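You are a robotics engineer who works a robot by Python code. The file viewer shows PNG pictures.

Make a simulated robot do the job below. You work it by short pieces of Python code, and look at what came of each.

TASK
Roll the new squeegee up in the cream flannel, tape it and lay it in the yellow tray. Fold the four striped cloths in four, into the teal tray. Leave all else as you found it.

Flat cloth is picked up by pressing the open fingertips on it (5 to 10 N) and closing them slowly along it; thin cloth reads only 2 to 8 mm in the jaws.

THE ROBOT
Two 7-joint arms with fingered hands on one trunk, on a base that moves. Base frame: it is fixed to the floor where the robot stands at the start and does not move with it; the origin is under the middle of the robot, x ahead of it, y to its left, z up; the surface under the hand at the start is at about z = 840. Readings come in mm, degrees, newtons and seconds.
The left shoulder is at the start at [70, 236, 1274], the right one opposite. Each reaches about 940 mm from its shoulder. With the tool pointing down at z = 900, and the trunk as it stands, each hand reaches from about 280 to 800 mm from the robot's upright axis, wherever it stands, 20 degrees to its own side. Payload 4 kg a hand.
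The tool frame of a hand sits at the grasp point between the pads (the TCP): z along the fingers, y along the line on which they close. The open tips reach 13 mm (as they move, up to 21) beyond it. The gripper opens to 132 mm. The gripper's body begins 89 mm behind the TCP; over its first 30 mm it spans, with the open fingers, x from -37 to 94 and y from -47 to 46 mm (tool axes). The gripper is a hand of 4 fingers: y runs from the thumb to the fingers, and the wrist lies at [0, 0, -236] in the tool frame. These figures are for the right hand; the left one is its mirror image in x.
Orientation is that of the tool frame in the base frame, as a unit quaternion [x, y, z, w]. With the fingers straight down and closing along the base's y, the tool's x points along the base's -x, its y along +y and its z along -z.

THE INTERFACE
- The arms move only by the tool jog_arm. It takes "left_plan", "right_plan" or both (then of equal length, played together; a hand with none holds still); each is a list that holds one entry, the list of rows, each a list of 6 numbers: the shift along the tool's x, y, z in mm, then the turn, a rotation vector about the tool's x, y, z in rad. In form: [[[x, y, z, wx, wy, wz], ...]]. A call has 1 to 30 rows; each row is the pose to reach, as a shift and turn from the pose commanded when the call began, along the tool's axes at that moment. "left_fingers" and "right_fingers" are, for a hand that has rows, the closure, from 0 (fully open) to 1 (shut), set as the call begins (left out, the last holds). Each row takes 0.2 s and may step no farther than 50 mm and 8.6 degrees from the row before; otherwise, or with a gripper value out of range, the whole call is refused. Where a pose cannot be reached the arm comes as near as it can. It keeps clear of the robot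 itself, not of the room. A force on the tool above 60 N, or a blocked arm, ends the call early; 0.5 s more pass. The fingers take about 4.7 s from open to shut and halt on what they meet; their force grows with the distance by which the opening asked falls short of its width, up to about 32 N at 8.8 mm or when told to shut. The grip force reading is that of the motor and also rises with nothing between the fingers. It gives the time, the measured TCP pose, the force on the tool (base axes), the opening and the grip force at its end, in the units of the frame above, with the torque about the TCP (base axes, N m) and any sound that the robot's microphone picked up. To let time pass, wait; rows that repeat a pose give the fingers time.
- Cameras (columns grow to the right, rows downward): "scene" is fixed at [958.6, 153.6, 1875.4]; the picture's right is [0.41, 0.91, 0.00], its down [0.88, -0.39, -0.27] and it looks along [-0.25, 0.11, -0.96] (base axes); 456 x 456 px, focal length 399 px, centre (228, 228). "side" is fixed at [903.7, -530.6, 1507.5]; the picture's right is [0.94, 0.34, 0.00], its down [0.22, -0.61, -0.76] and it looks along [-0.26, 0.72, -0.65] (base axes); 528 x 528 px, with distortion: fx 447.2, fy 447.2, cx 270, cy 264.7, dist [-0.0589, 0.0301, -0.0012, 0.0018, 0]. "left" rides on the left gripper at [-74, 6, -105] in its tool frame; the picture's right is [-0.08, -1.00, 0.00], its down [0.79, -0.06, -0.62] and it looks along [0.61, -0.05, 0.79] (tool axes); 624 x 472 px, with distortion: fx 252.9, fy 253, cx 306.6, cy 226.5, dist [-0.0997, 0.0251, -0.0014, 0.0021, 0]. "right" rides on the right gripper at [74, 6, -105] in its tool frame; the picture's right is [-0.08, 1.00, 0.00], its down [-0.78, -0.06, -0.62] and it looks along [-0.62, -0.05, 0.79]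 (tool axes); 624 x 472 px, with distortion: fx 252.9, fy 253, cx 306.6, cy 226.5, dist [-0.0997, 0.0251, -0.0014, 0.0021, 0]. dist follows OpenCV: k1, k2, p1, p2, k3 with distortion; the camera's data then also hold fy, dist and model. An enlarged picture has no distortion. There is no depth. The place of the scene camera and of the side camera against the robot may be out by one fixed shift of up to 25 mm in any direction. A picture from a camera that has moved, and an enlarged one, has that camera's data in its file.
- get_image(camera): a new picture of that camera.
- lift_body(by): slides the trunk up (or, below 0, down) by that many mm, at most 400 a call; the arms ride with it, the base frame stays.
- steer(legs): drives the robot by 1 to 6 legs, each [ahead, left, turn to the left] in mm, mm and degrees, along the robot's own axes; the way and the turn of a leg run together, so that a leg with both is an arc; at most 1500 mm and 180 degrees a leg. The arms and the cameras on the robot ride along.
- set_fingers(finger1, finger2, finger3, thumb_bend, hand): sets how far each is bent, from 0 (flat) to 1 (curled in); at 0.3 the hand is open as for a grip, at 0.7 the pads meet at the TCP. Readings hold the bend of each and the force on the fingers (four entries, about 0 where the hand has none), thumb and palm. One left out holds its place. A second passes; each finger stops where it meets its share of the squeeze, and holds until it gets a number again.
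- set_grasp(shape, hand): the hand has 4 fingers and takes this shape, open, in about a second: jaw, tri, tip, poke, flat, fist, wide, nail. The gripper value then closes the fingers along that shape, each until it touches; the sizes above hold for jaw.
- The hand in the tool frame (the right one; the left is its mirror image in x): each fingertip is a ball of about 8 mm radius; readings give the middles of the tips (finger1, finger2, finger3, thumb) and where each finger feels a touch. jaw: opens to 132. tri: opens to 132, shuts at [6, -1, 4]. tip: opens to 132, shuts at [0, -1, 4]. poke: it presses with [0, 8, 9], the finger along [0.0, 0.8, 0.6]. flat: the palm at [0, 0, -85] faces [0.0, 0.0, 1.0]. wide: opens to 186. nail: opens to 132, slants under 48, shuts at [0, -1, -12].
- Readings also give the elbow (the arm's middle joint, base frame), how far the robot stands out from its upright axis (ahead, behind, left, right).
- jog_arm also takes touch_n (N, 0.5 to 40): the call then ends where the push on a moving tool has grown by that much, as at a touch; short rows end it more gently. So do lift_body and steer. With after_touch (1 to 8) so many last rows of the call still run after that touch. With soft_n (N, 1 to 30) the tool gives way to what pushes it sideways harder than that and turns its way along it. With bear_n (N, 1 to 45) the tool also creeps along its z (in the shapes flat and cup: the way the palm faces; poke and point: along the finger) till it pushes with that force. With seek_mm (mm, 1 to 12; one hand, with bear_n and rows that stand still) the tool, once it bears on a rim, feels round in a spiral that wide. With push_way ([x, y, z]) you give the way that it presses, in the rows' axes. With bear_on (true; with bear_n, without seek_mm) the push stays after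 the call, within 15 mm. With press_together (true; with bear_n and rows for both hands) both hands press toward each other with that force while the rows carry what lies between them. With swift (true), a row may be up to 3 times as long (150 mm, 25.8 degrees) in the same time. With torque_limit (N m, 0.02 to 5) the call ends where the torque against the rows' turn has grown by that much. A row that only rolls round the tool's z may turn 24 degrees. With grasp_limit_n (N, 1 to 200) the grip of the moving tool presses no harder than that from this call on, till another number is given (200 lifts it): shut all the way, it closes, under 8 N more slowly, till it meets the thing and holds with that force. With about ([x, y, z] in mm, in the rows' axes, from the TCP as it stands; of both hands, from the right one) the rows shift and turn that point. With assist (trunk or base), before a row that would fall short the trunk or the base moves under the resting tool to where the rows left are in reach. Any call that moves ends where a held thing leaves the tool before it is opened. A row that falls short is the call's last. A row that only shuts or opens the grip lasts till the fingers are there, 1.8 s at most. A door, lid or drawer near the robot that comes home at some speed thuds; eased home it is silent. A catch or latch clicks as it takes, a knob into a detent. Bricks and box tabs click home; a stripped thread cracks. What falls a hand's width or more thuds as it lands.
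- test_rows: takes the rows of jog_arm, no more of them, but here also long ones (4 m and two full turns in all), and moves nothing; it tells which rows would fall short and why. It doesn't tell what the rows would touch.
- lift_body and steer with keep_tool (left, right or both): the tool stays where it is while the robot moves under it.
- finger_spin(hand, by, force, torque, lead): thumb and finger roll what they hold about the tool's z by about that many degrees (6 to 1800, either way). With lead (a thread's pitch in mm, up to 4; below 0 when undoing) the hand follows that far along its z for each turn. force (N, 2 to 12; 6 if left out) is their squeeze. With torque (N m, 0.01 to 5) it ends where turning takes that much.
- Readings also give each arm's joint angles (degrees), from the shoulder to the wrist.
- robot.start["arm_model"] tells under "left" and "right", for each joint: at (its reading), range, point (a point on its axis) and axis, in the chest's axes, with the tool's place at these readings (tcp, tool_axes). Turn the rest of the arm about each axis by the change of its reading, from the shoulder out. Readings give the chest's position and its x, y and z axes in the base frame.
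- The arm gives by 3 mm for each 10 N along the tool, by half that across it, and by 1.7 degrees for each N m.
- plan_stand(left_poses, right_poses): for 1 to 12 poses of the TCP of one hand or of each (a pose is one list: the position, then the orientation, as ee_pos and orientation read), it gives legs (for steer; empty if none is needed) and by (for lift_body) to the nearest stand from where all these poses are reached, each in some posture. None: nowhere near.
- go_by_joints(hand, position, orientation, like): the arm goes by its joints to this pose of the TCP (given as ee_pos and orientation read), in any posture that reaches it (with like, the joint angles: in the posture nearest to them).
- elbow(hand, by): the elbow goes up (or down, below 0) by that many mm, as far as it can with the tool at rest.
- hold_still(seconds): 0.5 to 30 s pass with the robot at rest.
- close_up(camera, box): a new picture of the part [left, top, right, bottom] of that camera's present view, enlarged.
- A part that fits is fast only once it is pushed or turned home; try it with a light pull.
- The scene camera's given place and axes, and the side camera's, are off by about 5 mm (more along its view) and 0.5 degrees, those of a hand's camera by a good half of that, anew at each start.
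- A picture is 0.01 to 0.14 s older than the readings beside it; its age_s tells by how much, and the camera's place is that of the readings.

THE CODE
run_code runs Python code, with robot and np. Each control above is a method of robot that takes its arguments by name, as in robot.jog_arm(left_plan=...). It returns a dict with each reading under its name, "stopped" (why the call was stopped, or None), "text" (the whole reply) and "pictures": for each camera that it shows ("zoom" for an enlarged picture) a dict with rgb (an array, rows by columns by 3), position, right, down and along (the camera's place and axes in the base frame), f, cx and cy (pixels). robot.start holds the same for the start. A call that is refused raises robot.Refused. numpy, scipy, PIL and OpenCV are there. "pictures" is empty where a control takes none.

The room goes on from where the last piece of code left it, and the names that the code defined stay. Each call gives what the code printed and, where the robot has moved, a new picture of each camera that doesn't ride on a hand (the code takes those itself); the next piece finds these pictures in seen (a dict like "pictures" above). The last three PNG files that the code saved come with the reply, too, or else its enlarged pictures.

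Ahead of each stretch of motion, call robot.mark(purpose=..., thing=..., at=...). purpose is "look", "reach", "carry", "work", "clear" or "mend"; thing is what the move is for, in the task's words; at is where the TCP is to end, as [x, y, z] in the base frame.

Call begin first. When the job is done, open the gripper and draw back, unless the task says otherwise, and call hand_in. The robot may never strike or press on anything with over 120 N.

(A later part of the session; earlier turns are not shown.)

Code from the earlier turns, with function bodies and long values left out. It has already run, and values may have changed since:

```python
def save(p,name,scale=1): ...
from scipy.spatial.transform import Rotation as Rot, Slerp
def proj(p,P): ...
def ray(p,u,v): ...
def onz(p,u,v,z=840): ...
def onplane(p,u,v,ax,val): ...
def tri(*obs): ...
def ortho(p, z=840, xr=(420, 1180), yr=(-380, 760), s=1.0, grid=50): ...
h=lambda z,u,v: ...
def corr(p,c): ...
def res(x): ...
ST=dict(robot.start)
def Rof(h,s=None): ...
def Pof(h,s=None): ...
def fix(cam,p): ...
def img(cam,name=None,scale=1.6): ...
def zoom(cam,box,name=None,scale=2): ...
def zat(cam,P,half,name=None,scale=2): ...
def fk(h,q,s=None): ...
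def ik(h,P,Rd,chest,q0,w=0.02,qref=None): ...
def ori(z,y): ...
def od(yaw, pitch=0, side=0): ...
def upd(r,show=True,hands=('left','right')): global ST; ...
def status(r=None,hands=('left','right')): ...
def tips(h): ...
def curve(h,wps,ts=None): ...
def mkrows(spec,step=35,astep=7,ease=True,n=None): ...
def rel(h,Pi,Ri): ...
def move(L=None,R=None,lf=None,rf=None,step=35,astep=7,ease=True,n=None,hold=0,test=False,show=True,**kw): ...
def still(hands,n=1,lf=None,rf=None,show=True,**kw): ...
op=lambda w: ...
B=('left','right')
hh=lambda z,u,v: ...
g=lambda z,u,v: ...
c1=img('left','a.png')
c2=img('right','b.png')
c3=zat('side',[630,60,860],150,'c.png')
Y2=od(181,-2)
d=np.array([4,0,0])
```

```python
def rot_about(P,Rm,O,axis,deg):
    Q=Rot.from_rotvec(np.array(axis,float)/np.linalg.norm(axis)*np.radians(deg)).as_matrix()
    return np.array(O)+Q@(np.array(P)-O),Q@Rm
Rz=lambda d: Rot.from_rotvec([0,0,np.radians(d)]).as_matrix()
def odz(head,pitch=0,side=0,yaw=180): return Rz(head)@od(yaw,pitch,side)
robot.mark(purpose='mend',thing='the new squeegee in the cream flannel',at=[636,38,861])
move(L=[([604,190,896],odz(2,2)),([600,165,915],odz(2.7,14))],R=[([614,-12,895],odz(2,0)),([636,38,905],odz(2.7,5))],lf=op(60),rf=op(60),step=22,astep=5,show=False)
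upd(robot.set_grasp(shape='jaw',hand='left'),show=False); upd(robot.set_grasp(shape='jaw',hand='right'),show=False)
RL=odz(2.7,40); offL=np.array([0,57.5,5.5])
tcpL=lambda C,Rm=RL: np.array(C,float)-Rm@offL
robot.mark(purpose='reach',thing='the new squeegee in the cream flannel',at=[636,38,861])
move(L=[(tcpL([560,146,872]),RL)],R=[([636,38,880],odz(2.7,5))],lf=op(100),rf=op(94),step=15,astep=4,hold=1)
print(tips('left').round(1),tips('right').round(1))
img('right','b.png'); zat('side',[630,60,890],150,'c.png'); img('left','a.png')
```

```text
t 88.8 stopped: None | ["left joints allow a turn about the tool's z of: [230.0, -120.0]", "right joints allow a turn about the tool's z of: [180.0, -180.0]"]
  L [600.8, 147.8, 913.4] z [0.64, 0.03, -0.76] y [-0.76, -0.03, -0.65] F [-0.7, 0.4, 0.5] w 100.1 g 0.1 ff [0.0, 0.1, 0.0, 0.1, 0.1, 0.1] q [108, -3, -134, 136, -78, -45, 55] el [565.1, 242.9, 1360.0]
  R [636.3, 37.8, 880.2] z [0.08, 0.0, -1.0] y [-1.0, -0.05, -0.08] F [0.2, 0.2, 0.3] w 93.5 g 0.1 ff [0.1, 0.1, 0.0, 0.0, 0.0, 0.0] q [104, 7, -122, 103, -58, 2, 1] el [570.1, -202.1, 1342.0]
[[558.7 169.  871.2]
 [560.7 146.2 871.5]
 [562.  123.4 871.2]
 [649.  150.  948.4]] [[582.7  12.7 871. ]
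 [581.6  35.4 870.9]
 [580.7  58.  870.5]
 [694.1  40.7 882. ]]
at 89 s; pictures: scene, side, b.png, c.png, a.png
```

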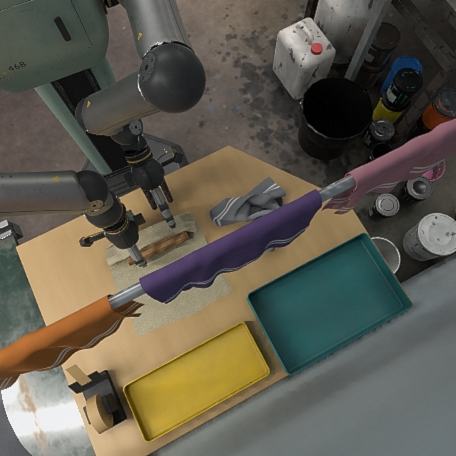

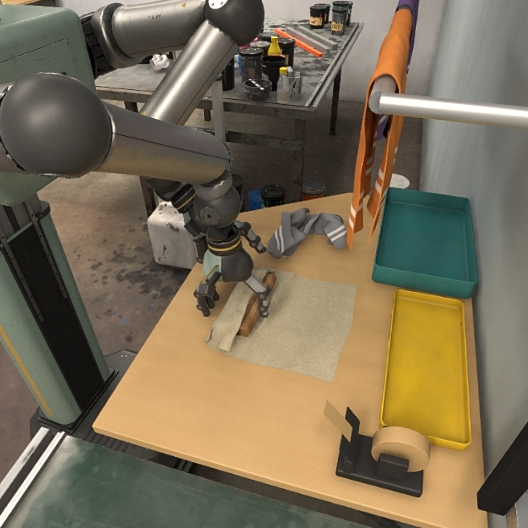

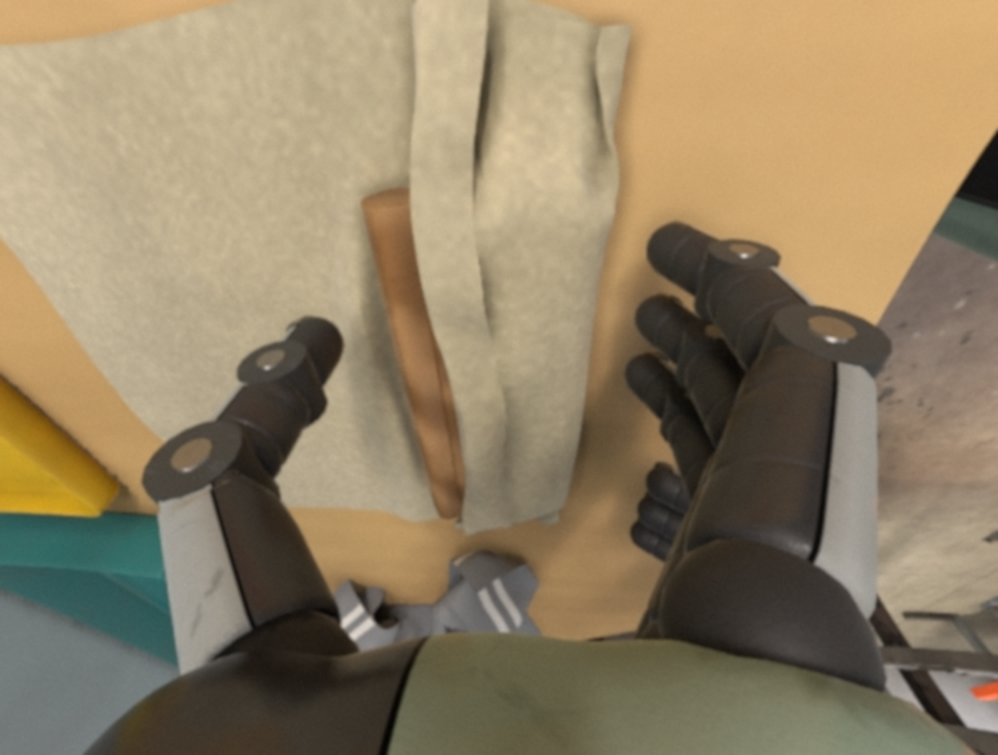

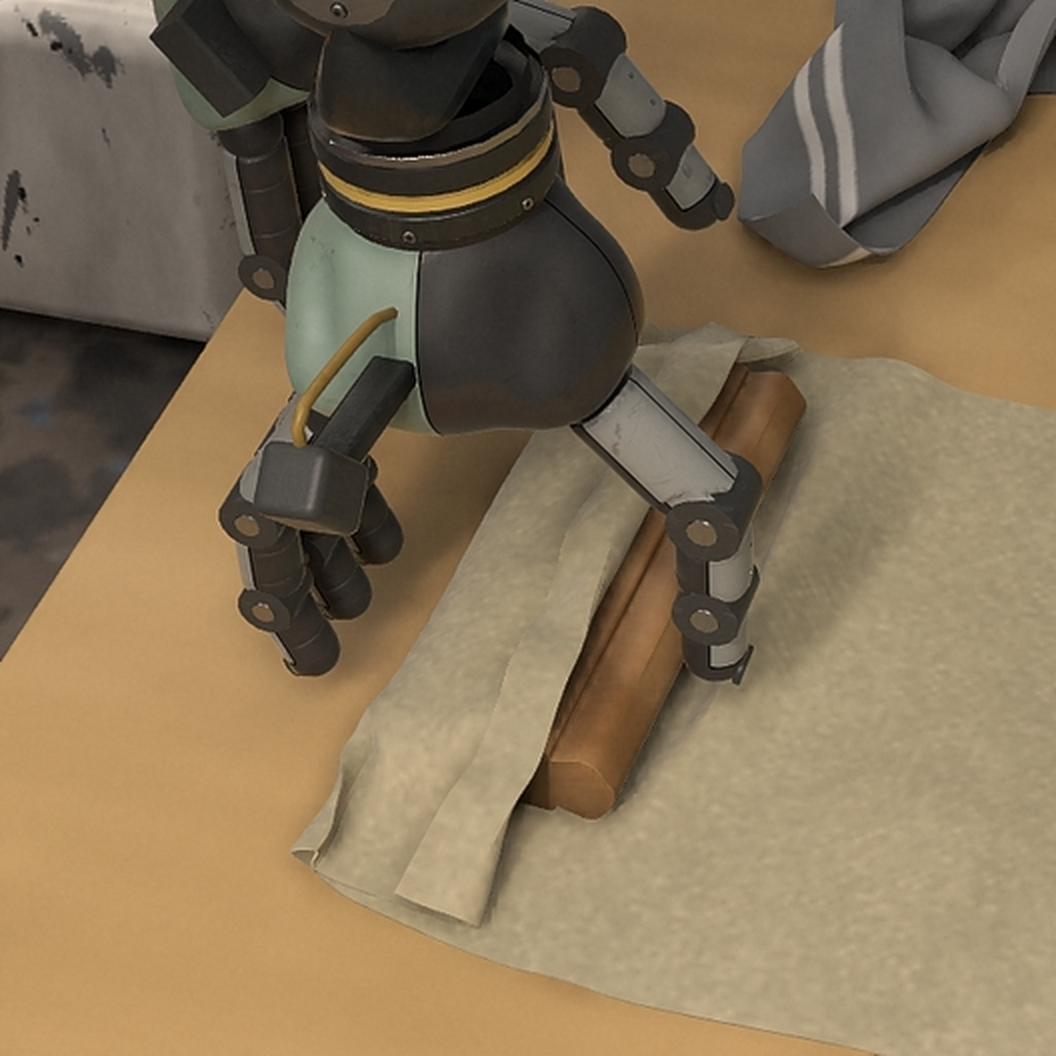

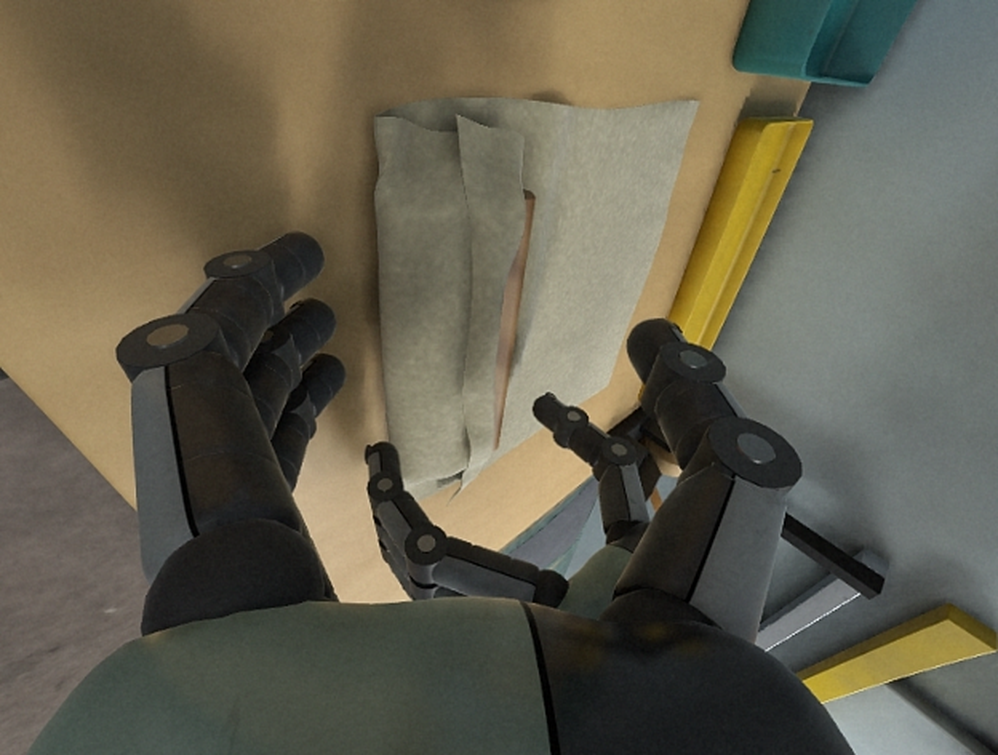

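```python
p=img('right'); 
print('back',[onz(*g(p,u,v),854).round(1) for u,v in[(363,208),(400,360),(437,510)]])
print('fold',[onz(*g(p,u,v),851).round(1) for u,v in[(612,220),(592,340),(570,500)]])
ps=zat('scene',[660,110,850],90,'a.png')
```

```text
back [array([677.4,   3. , 854. ]), array([675.2,  66. , 854. ]), array([672.6, 179.2, 854. ])]
fold [array([596.3,   8.5, 851. ]), array([597.2,  56. , 851. ]), array([595.1, 166.4, 851. ])]
at 89 s; pictures: a.png
```

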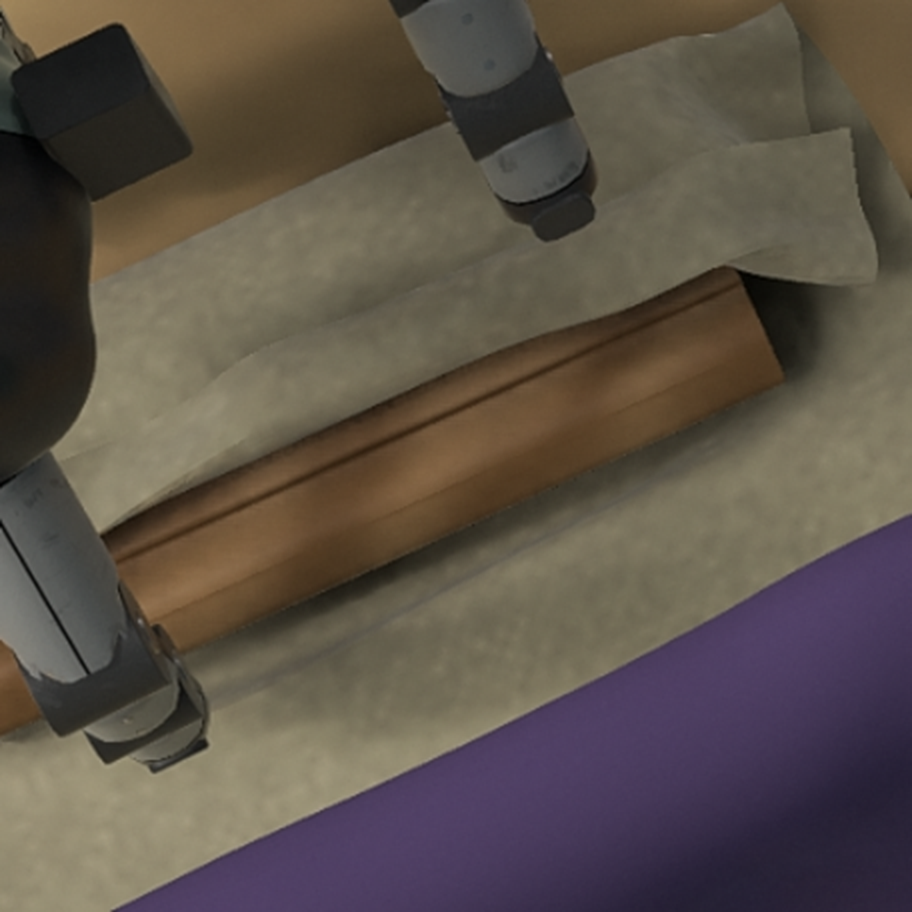

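```python
move(R=[([637,38,861],odz(2.3,5))],step=8,show=False)
still(['right'],n=5,rf=op(50),grasp_limit_n=14)
print(tips('right').round(1),ST.get('right_touch'))
img('right','b.png'); zat('side',[640,30,870],110,'c.png')
```

```text
t 92.8 stopped: None | ["right joints allow a turn about the tool's z of: [180.0, -180.0]"]
  R [637.6, 38.0, 861.2] z [0.1, 0.01, -1.0] y [-0.99, -0.05, -0.1] F [-0.8, -0.1, 2.4] w 64.4 g 5.0 ff [0.0, 0.0, 0.0, 0.0, 4.8, 0.0] q [102, 6, -124, 102, -56, -1, 1] el [571.8, -200.0, 1328.0]
[[605.1  13.3 851.4]
 [602.5  36.5 852. ]
 [602.4  59.1 853.4]
 [684.1  40.5 861.7]] [None, None, None, [0.3, -40.9, 6.7]]
at 93 s; pictures: scene, side, b.png, c.png
```

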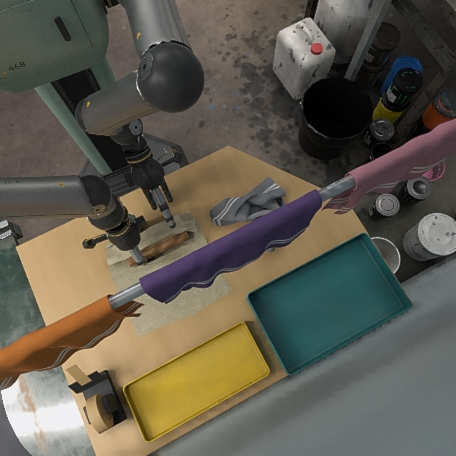

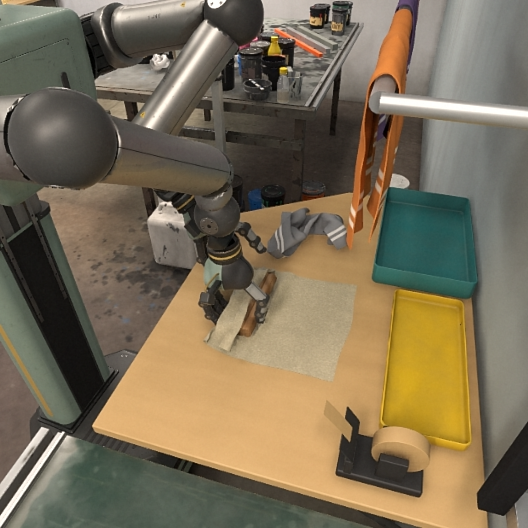

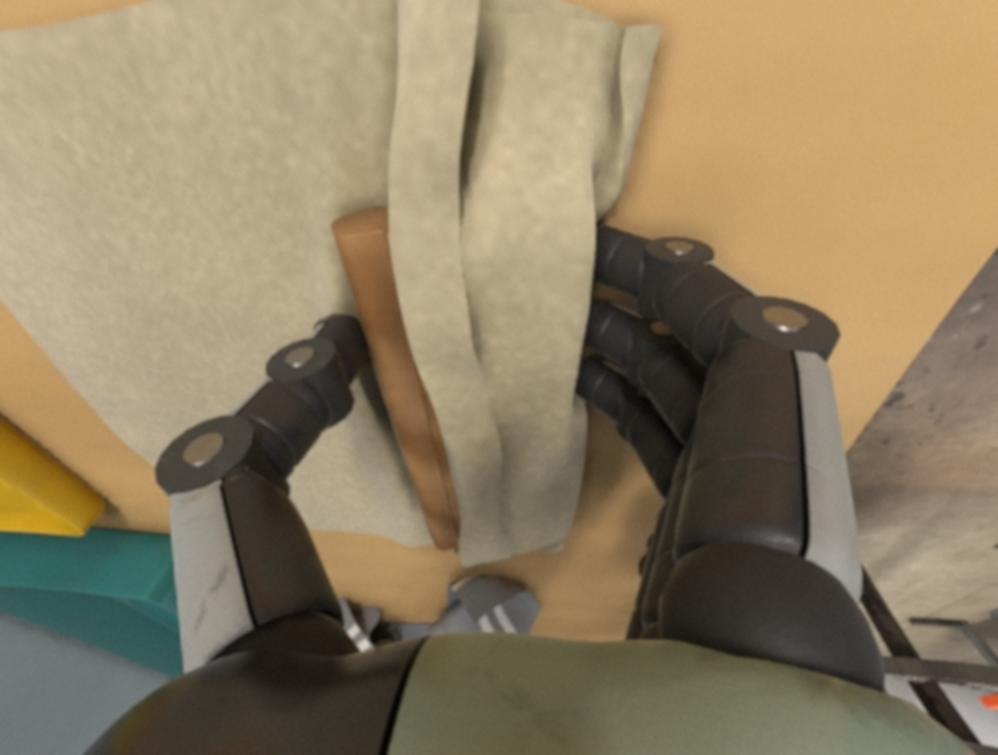

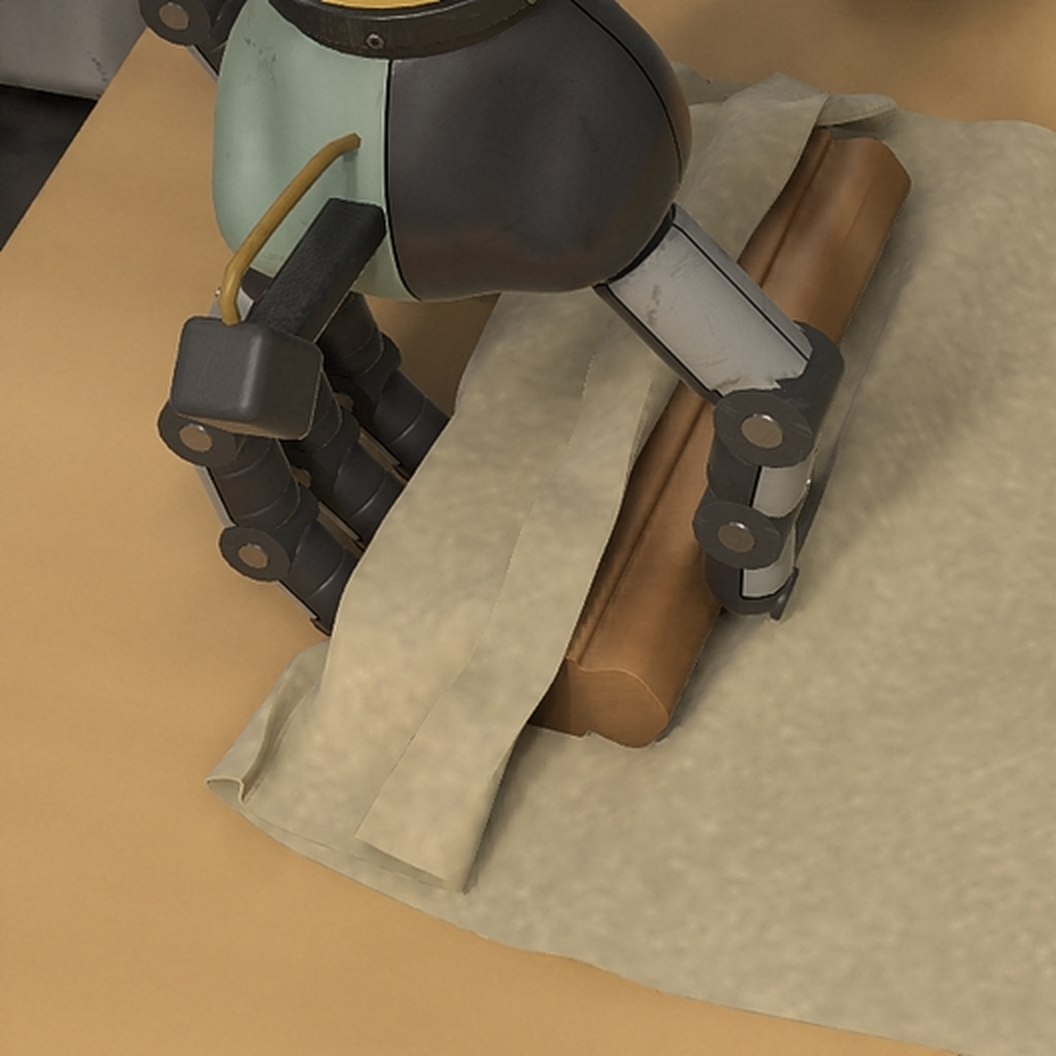

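```python
robot.mark(purpose='work',thing='the new squeegee in the cream flannel',at=[652,38,878])
ax=Rz(2.3)@np.array([0,1,0]); O=np.array([667,38,851.])
P0,R0_=Pof('right'),Rof('right')
def tiltR(phi):
    P,Rm=rot_about(P0,R0_,O,ax,phi); return (P+np.array([10.5*np.radians(phi),0,3*phi/33]),Rm)
move(R=[tiltR(8),tiltR(16)],step=8,astep=3)
print(tips('right').round(1),ST.get('right_touch'))
img('right','b.png'); zat('side',[640,30,870],110,'c.png'); img('left','a.png')
```

```text
t 94.5 stopped: None | ["right joints allow a turn about the tool's z of: [190.0, -170.0]"]
  R [644.9, 38.9, 869.5] z [-0.18, -0.0, -0.98] y [-0.98, -0.05, 0.18] F [-0.1, -0.2, 1.3] w 64.4 g 4.8 ff [0.0, 0.0, 0.1, 0.0, 4.8, 0.1] q [100, 4, -123, 86, -60, 22, -11] el [574.1, -184.0, 1317.9]
[[609.5  14.6 870.7]
 [608.6  37.5 870.3]
 [608.2  60.5 870.1]
 [689.7  41.3 857.1]] [None, None, None, [0.1, -40.3, 7.2]]
at 94 s; pictures: scene, side, b.png, c.png, a.png
```

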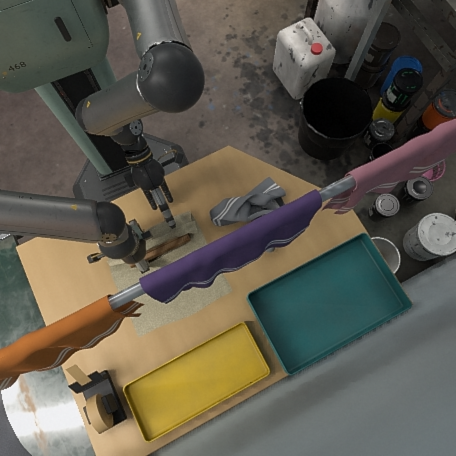

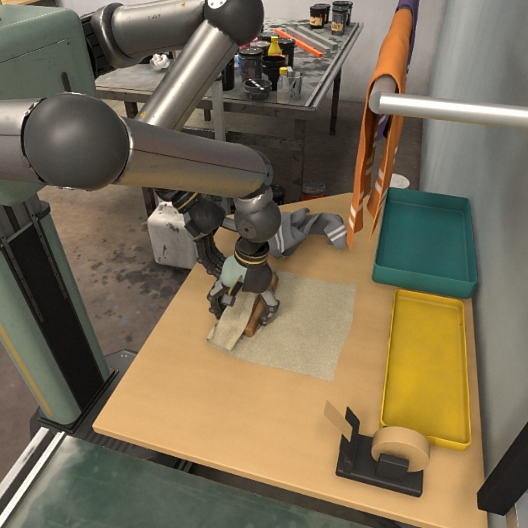

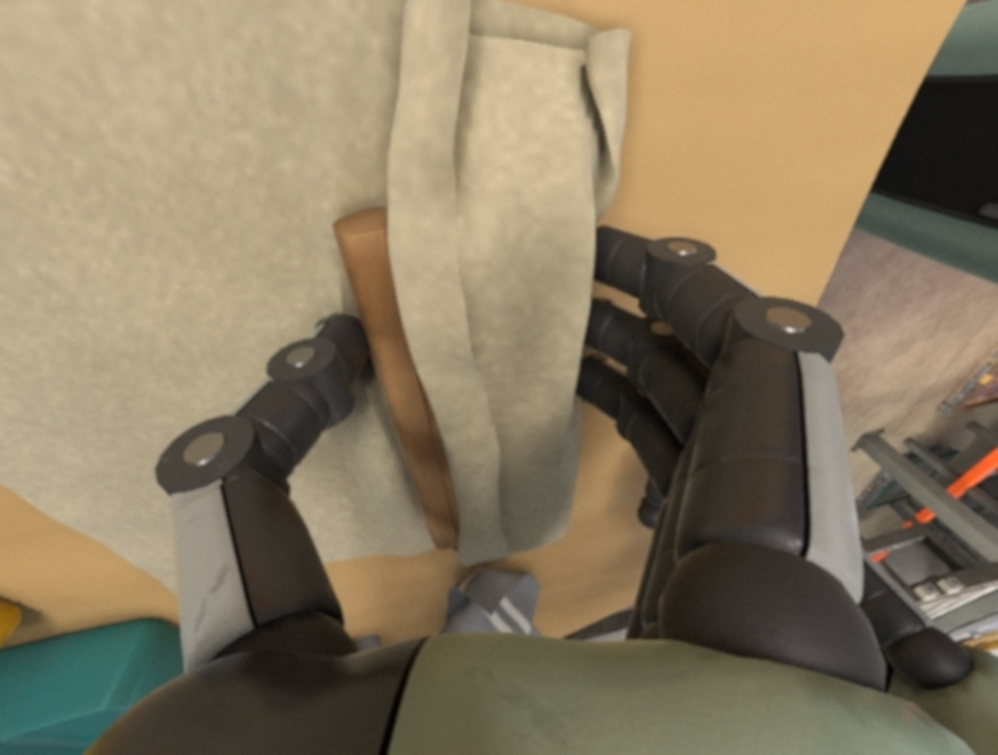

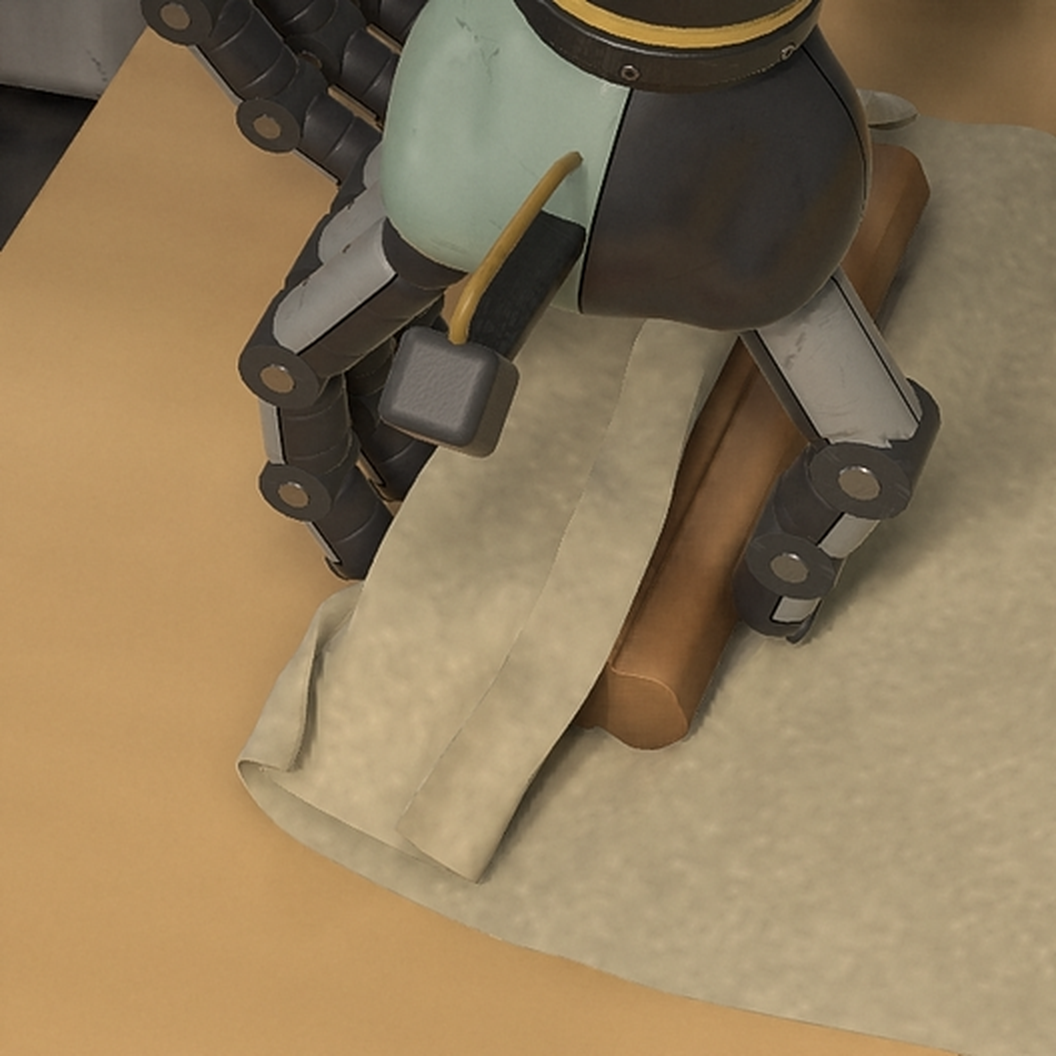

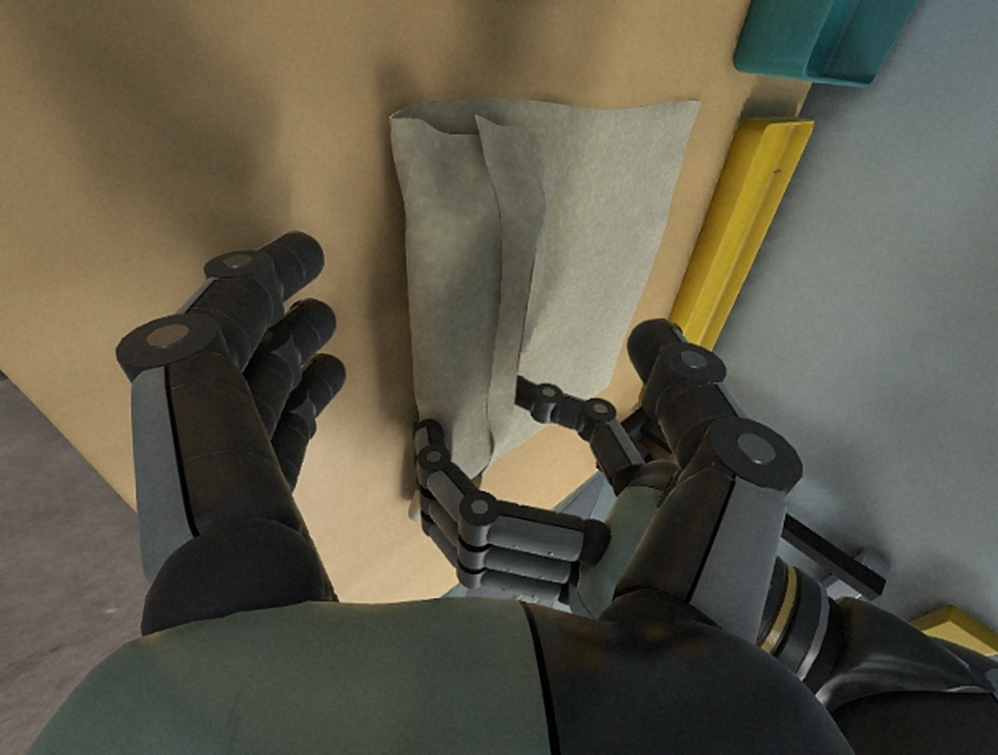

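```python
move(R=[tiltR(27),tiltR(37)],L=[(tcpL([578,143,864]),RL),(tcpL([596,141,860]),RL)],step=8,astep=3.5)
print(tips('right').round(1),ST.get('right_touch'),tips('left').round(1))
d1=img('right','b.png'); d2=zat('side',[650,30,880],110,'c.png'); d3=img('left','a.png')
```

```text
t 96.3 stopped: None | ["left joints allow a turn about the tool's z of: [210.0, -130.0]", "right joints allow a turn about the tool's z of: [220.0, -150.0]"]
  L [636.0, 143.8, 900.8] z [0.64, 0.03, -0.77] y [-0.77, -0.04, -0.64] F [-0.6, 0.4, 0.4] w 100.1 g 0.0 ff [0.0, 0.1, 0.0, 0.0, 0.0, 0.1] q [108, 2, -135, 129, -69, -44, 41] el [567.1, 269.9, 1359.9]
  R [657.5, 38.6, 881.1] z [-0.52, -0.02, -0.86] y [-0.85, -0.04, 0.52] F [-0.1, 0.1, 3.2] w 62.9 g 4.8 ff [0.0, 0.0, 0.0, 0.0, 5.0, 0.0] q [96, -13, -140, 52, -67, 62, -32] el [563.0, -91.8, 1285.1]
[[624.9  14.4 895.1]
 [623.8  37.2 894.7]
 [624.   60.4 895.3]
 [694.7  40.4 853.9]] [None, None, None, [0.4, -38.7, 6.8]] [[593.5 164.9 858.9]
 [595.6 142.  859.2]
 [597.  119.3 858.8]
 [684.4 146.2 935.4]]
at 97 s; pictures: scene, side, b.png, c.png, a.png
```

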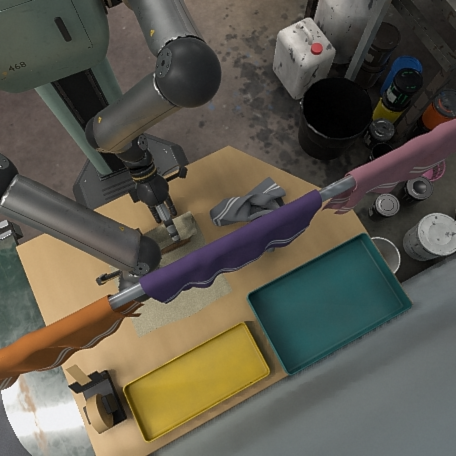

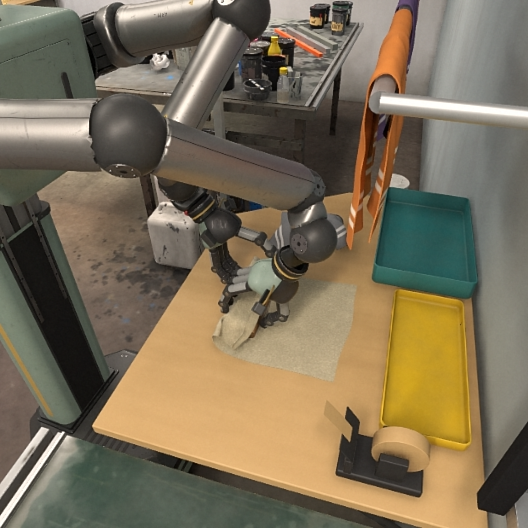

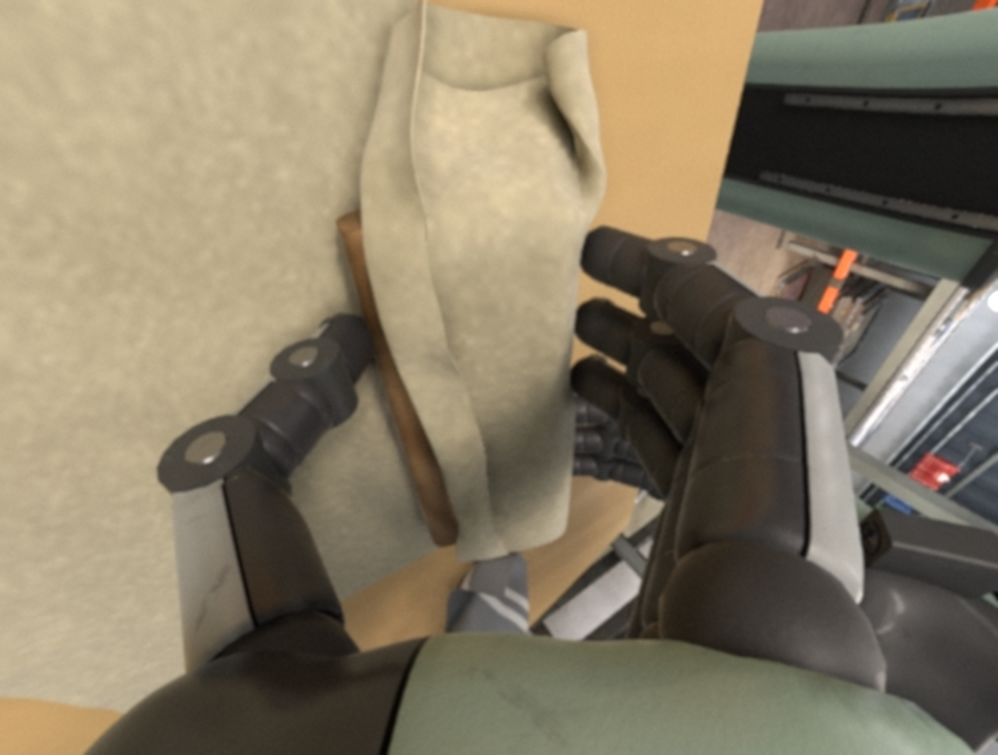

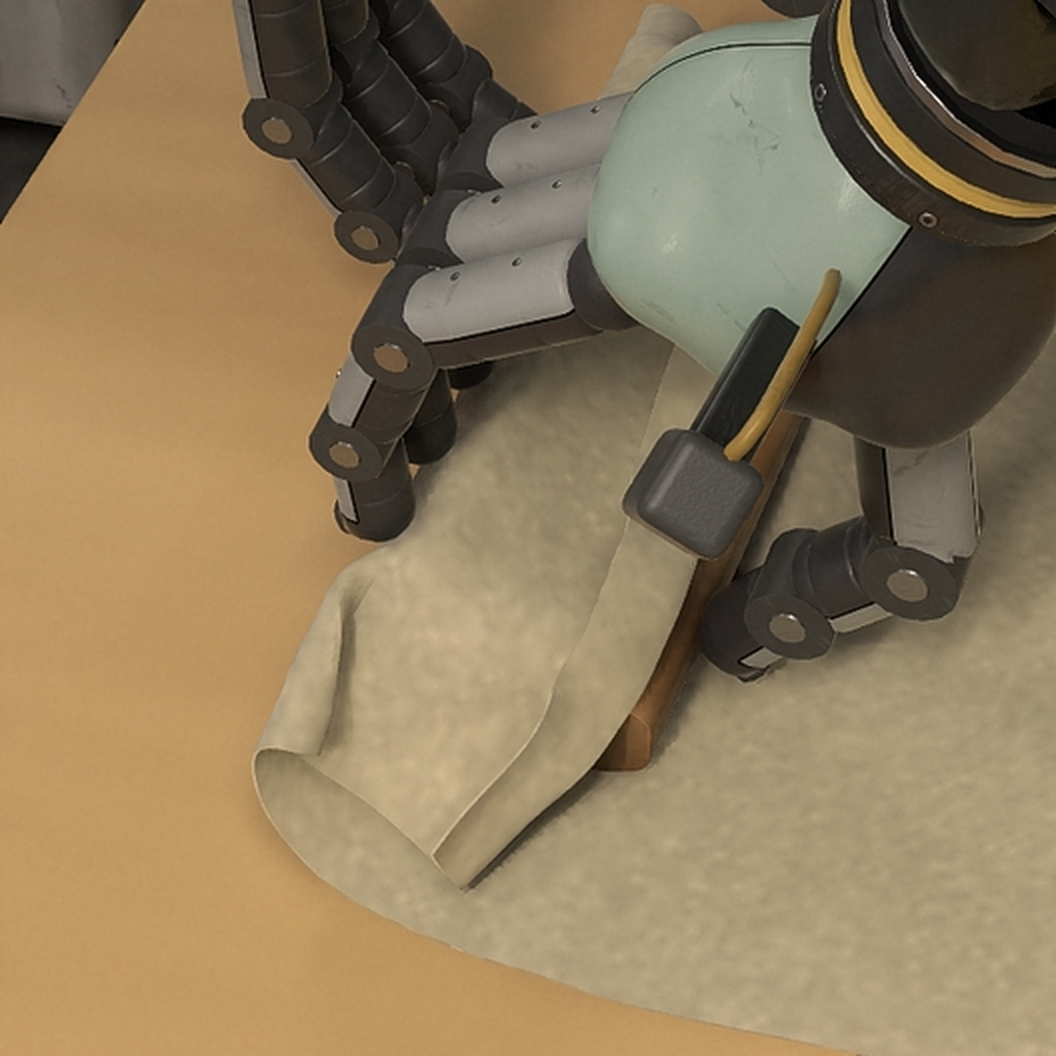

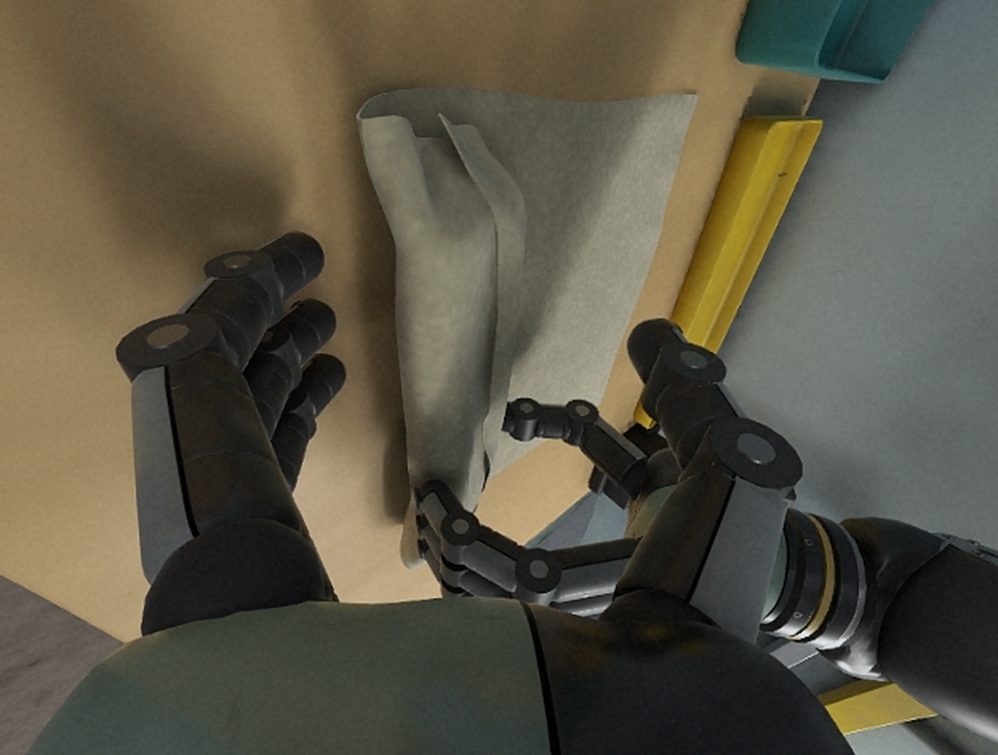

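```python
def plane(p,a,b):
    o,u=ray(p,*a); _,v=ray(p,*b); n=np.cross(u,v); return n/np.linalg.norm(n),o
n1,o1=plane(d3,(397/1.6,270/1.6),(405/1.6,440/1.6)); n2,o2=plane(d1,(575/1.6,300/1.6),(570/1.6,480/1.6))
for y in(20,60,100,140,170):
    A=np.array([n1,n2,[0,1,0]]); print(np.linalg.solve(A,[n1@o1,n2@o2,y]).round(1))
print('handle end',tri(hh(d2,640,712),g(d1,345,222)), [onz(*g(d1,u,v),851).round(1) for u,v in[(337,222),(434,540)]])
zoom('right',[190,90,420,330],'a.png'); zoom('left',[200,200,400,380],'b.png'); zat('scene',[650,170,870],70,'c.png')
```

```text
[618.9  20.  877.8]
[617.   60.  879.8]
[615.1 100.  881.9]
[613.2 140.  883.9]
[611.8 170.  885.4]
handle end (array([688.3,  -4.8, 874.2]), [1.4, 1.4]) [array([687.3,   1.7, 851. ]), array([680.3, 182.2, 851. ])]
at 97 s; pictures: a.png, b.png, c.png
```

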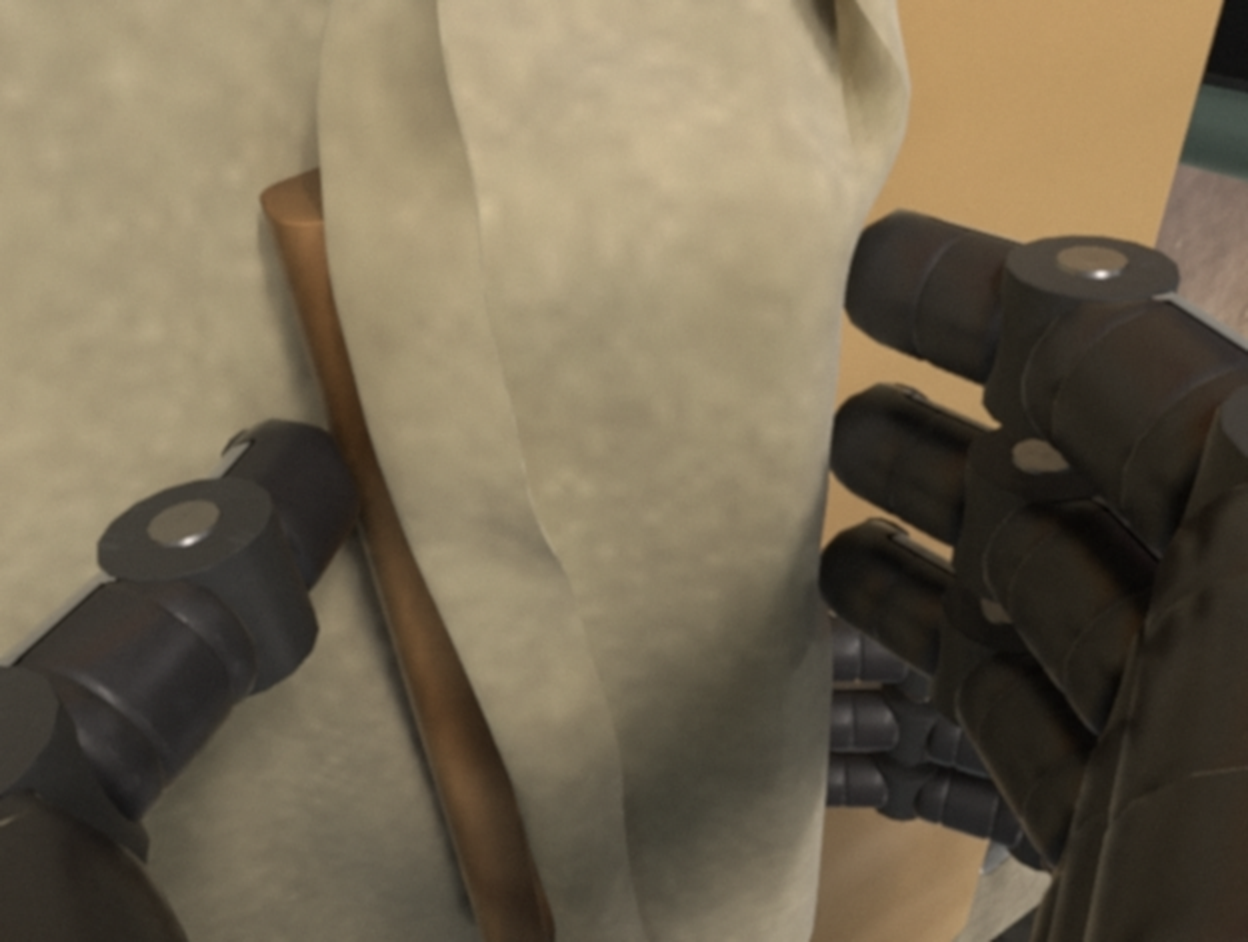

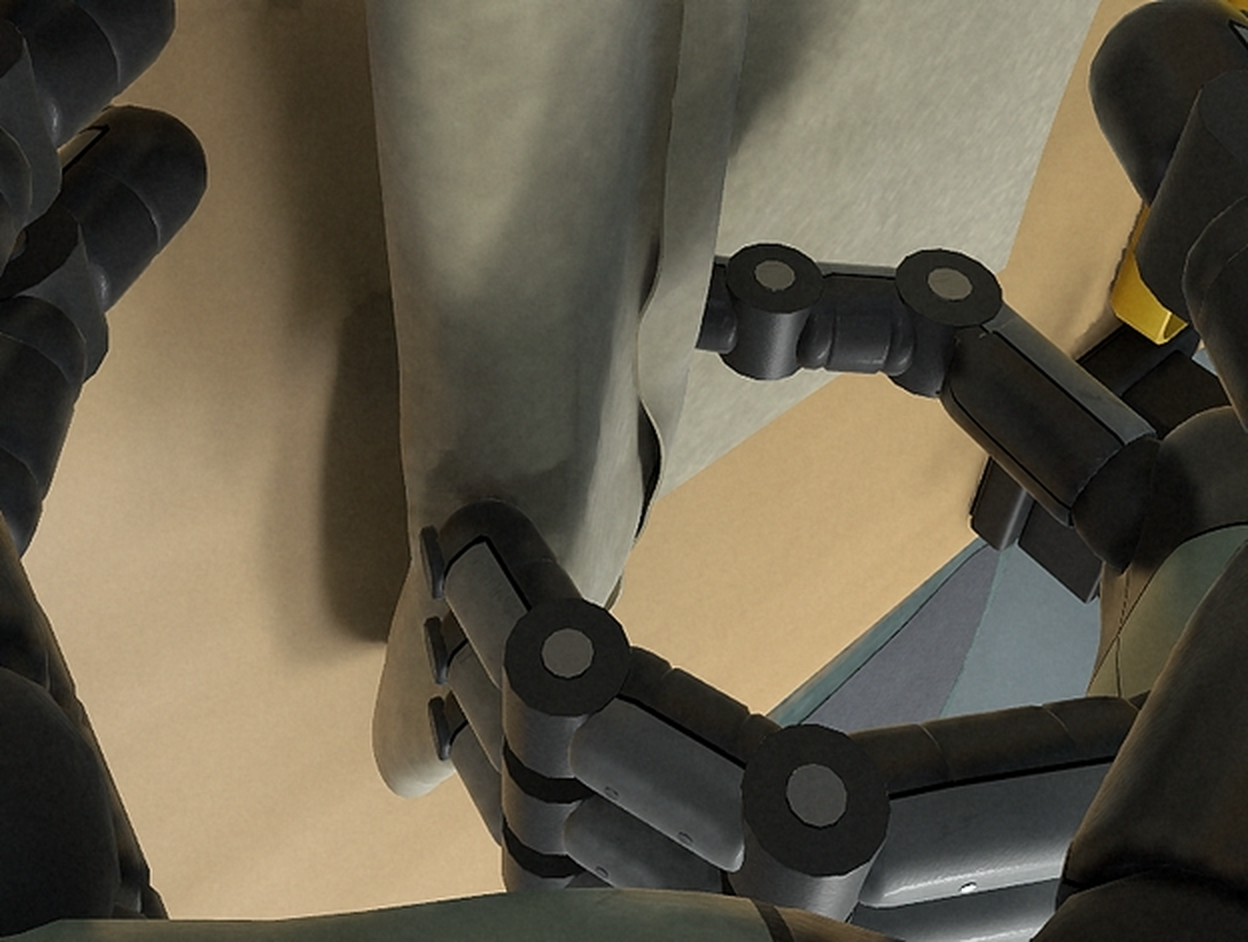

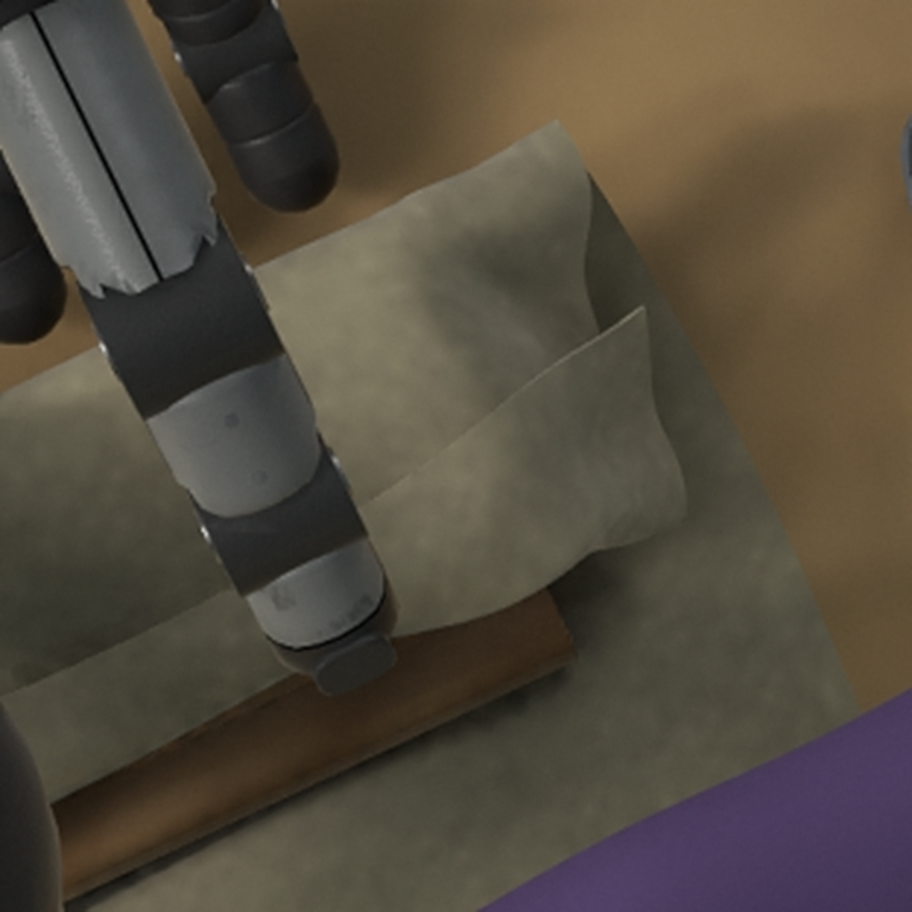

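```python
move(L=[(tcpL([612,141,859]),RL),(tcpL([623,141,862]),RL),(tcpL([626,141,866]),RL)],step=7)
yv=Rof('right')[:,1]
move(R=[Pof('right')+yv*9+[3,0,4]],rf=op(90),n=4,ease=False)
e=img('left','a.png')
robot.mark(purpose='clear',thing='the new squeegee in the cream flannel',at=[690,-30,965])
move(R=[([662,36,922],odz(2.3,-25)),([676,10,955],odz(2.3,-12)),([690,-30,965],odz(2.3,0))],step=22,astep=5)
d1=img('right','b.png'); d2=zat('side',[650,60,880],130,'c.png'); d3=img('left','a.png')
```

```text
t 98.1 stopped: None | ["left joints allow a turn about the tool's z of: [210.0, -150.0]"]
  L [666.5, 143.5, 907.1] z [0.64, 0.03, -0.76] y [-0.76, -0.04, -0.65] F [-0.8, -0.2, 0.5] w 100.1 g 0.0 ff [0.0, 0.1, 0.0, 0.0, 0.1, 0.0] q [107, 8, -133, 125, -66, -44, 30] el [568.0, 307.0, 1354.9]
t 99.8 stopped: None | ["right joints allow a turn about the tool's z of: [210.0, -150.0]"]
  R [651.6, 37.8, 889.2] z [-0.52, -0.02, -0.85] y [-0.85, -0.04, 0.52] F [-0.1, -0.1, -0.1] w 88.3 g 0.2 ff [0.0, 0.1, 0.0, 0.0, 0.0, 0.0] q [97, -11, -138, 55, -68, 61, -31] el [565.0, -101.0, 1292.8]
t 102.7 stopped: None | ["right joints allow a turn about the tool's z of: [190.0, -170.0]"]
  R [689.9, -30.9, 964.3] z [-0.01, -0.0, -1.0] y [-1.0, -0.04, 0.01] F [-0.2, 0.4, -0.1] w 88.5 g 0.0 ff [0.0, 0.0, 0.0, 0.1, 0.1, 0.0] q [112, 16, -120, 98, -64, 18, -13] el [549.9, -260.0, 1386.2]
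at 103 s; pictures: scene, side, b.png, c.png, a.png
```

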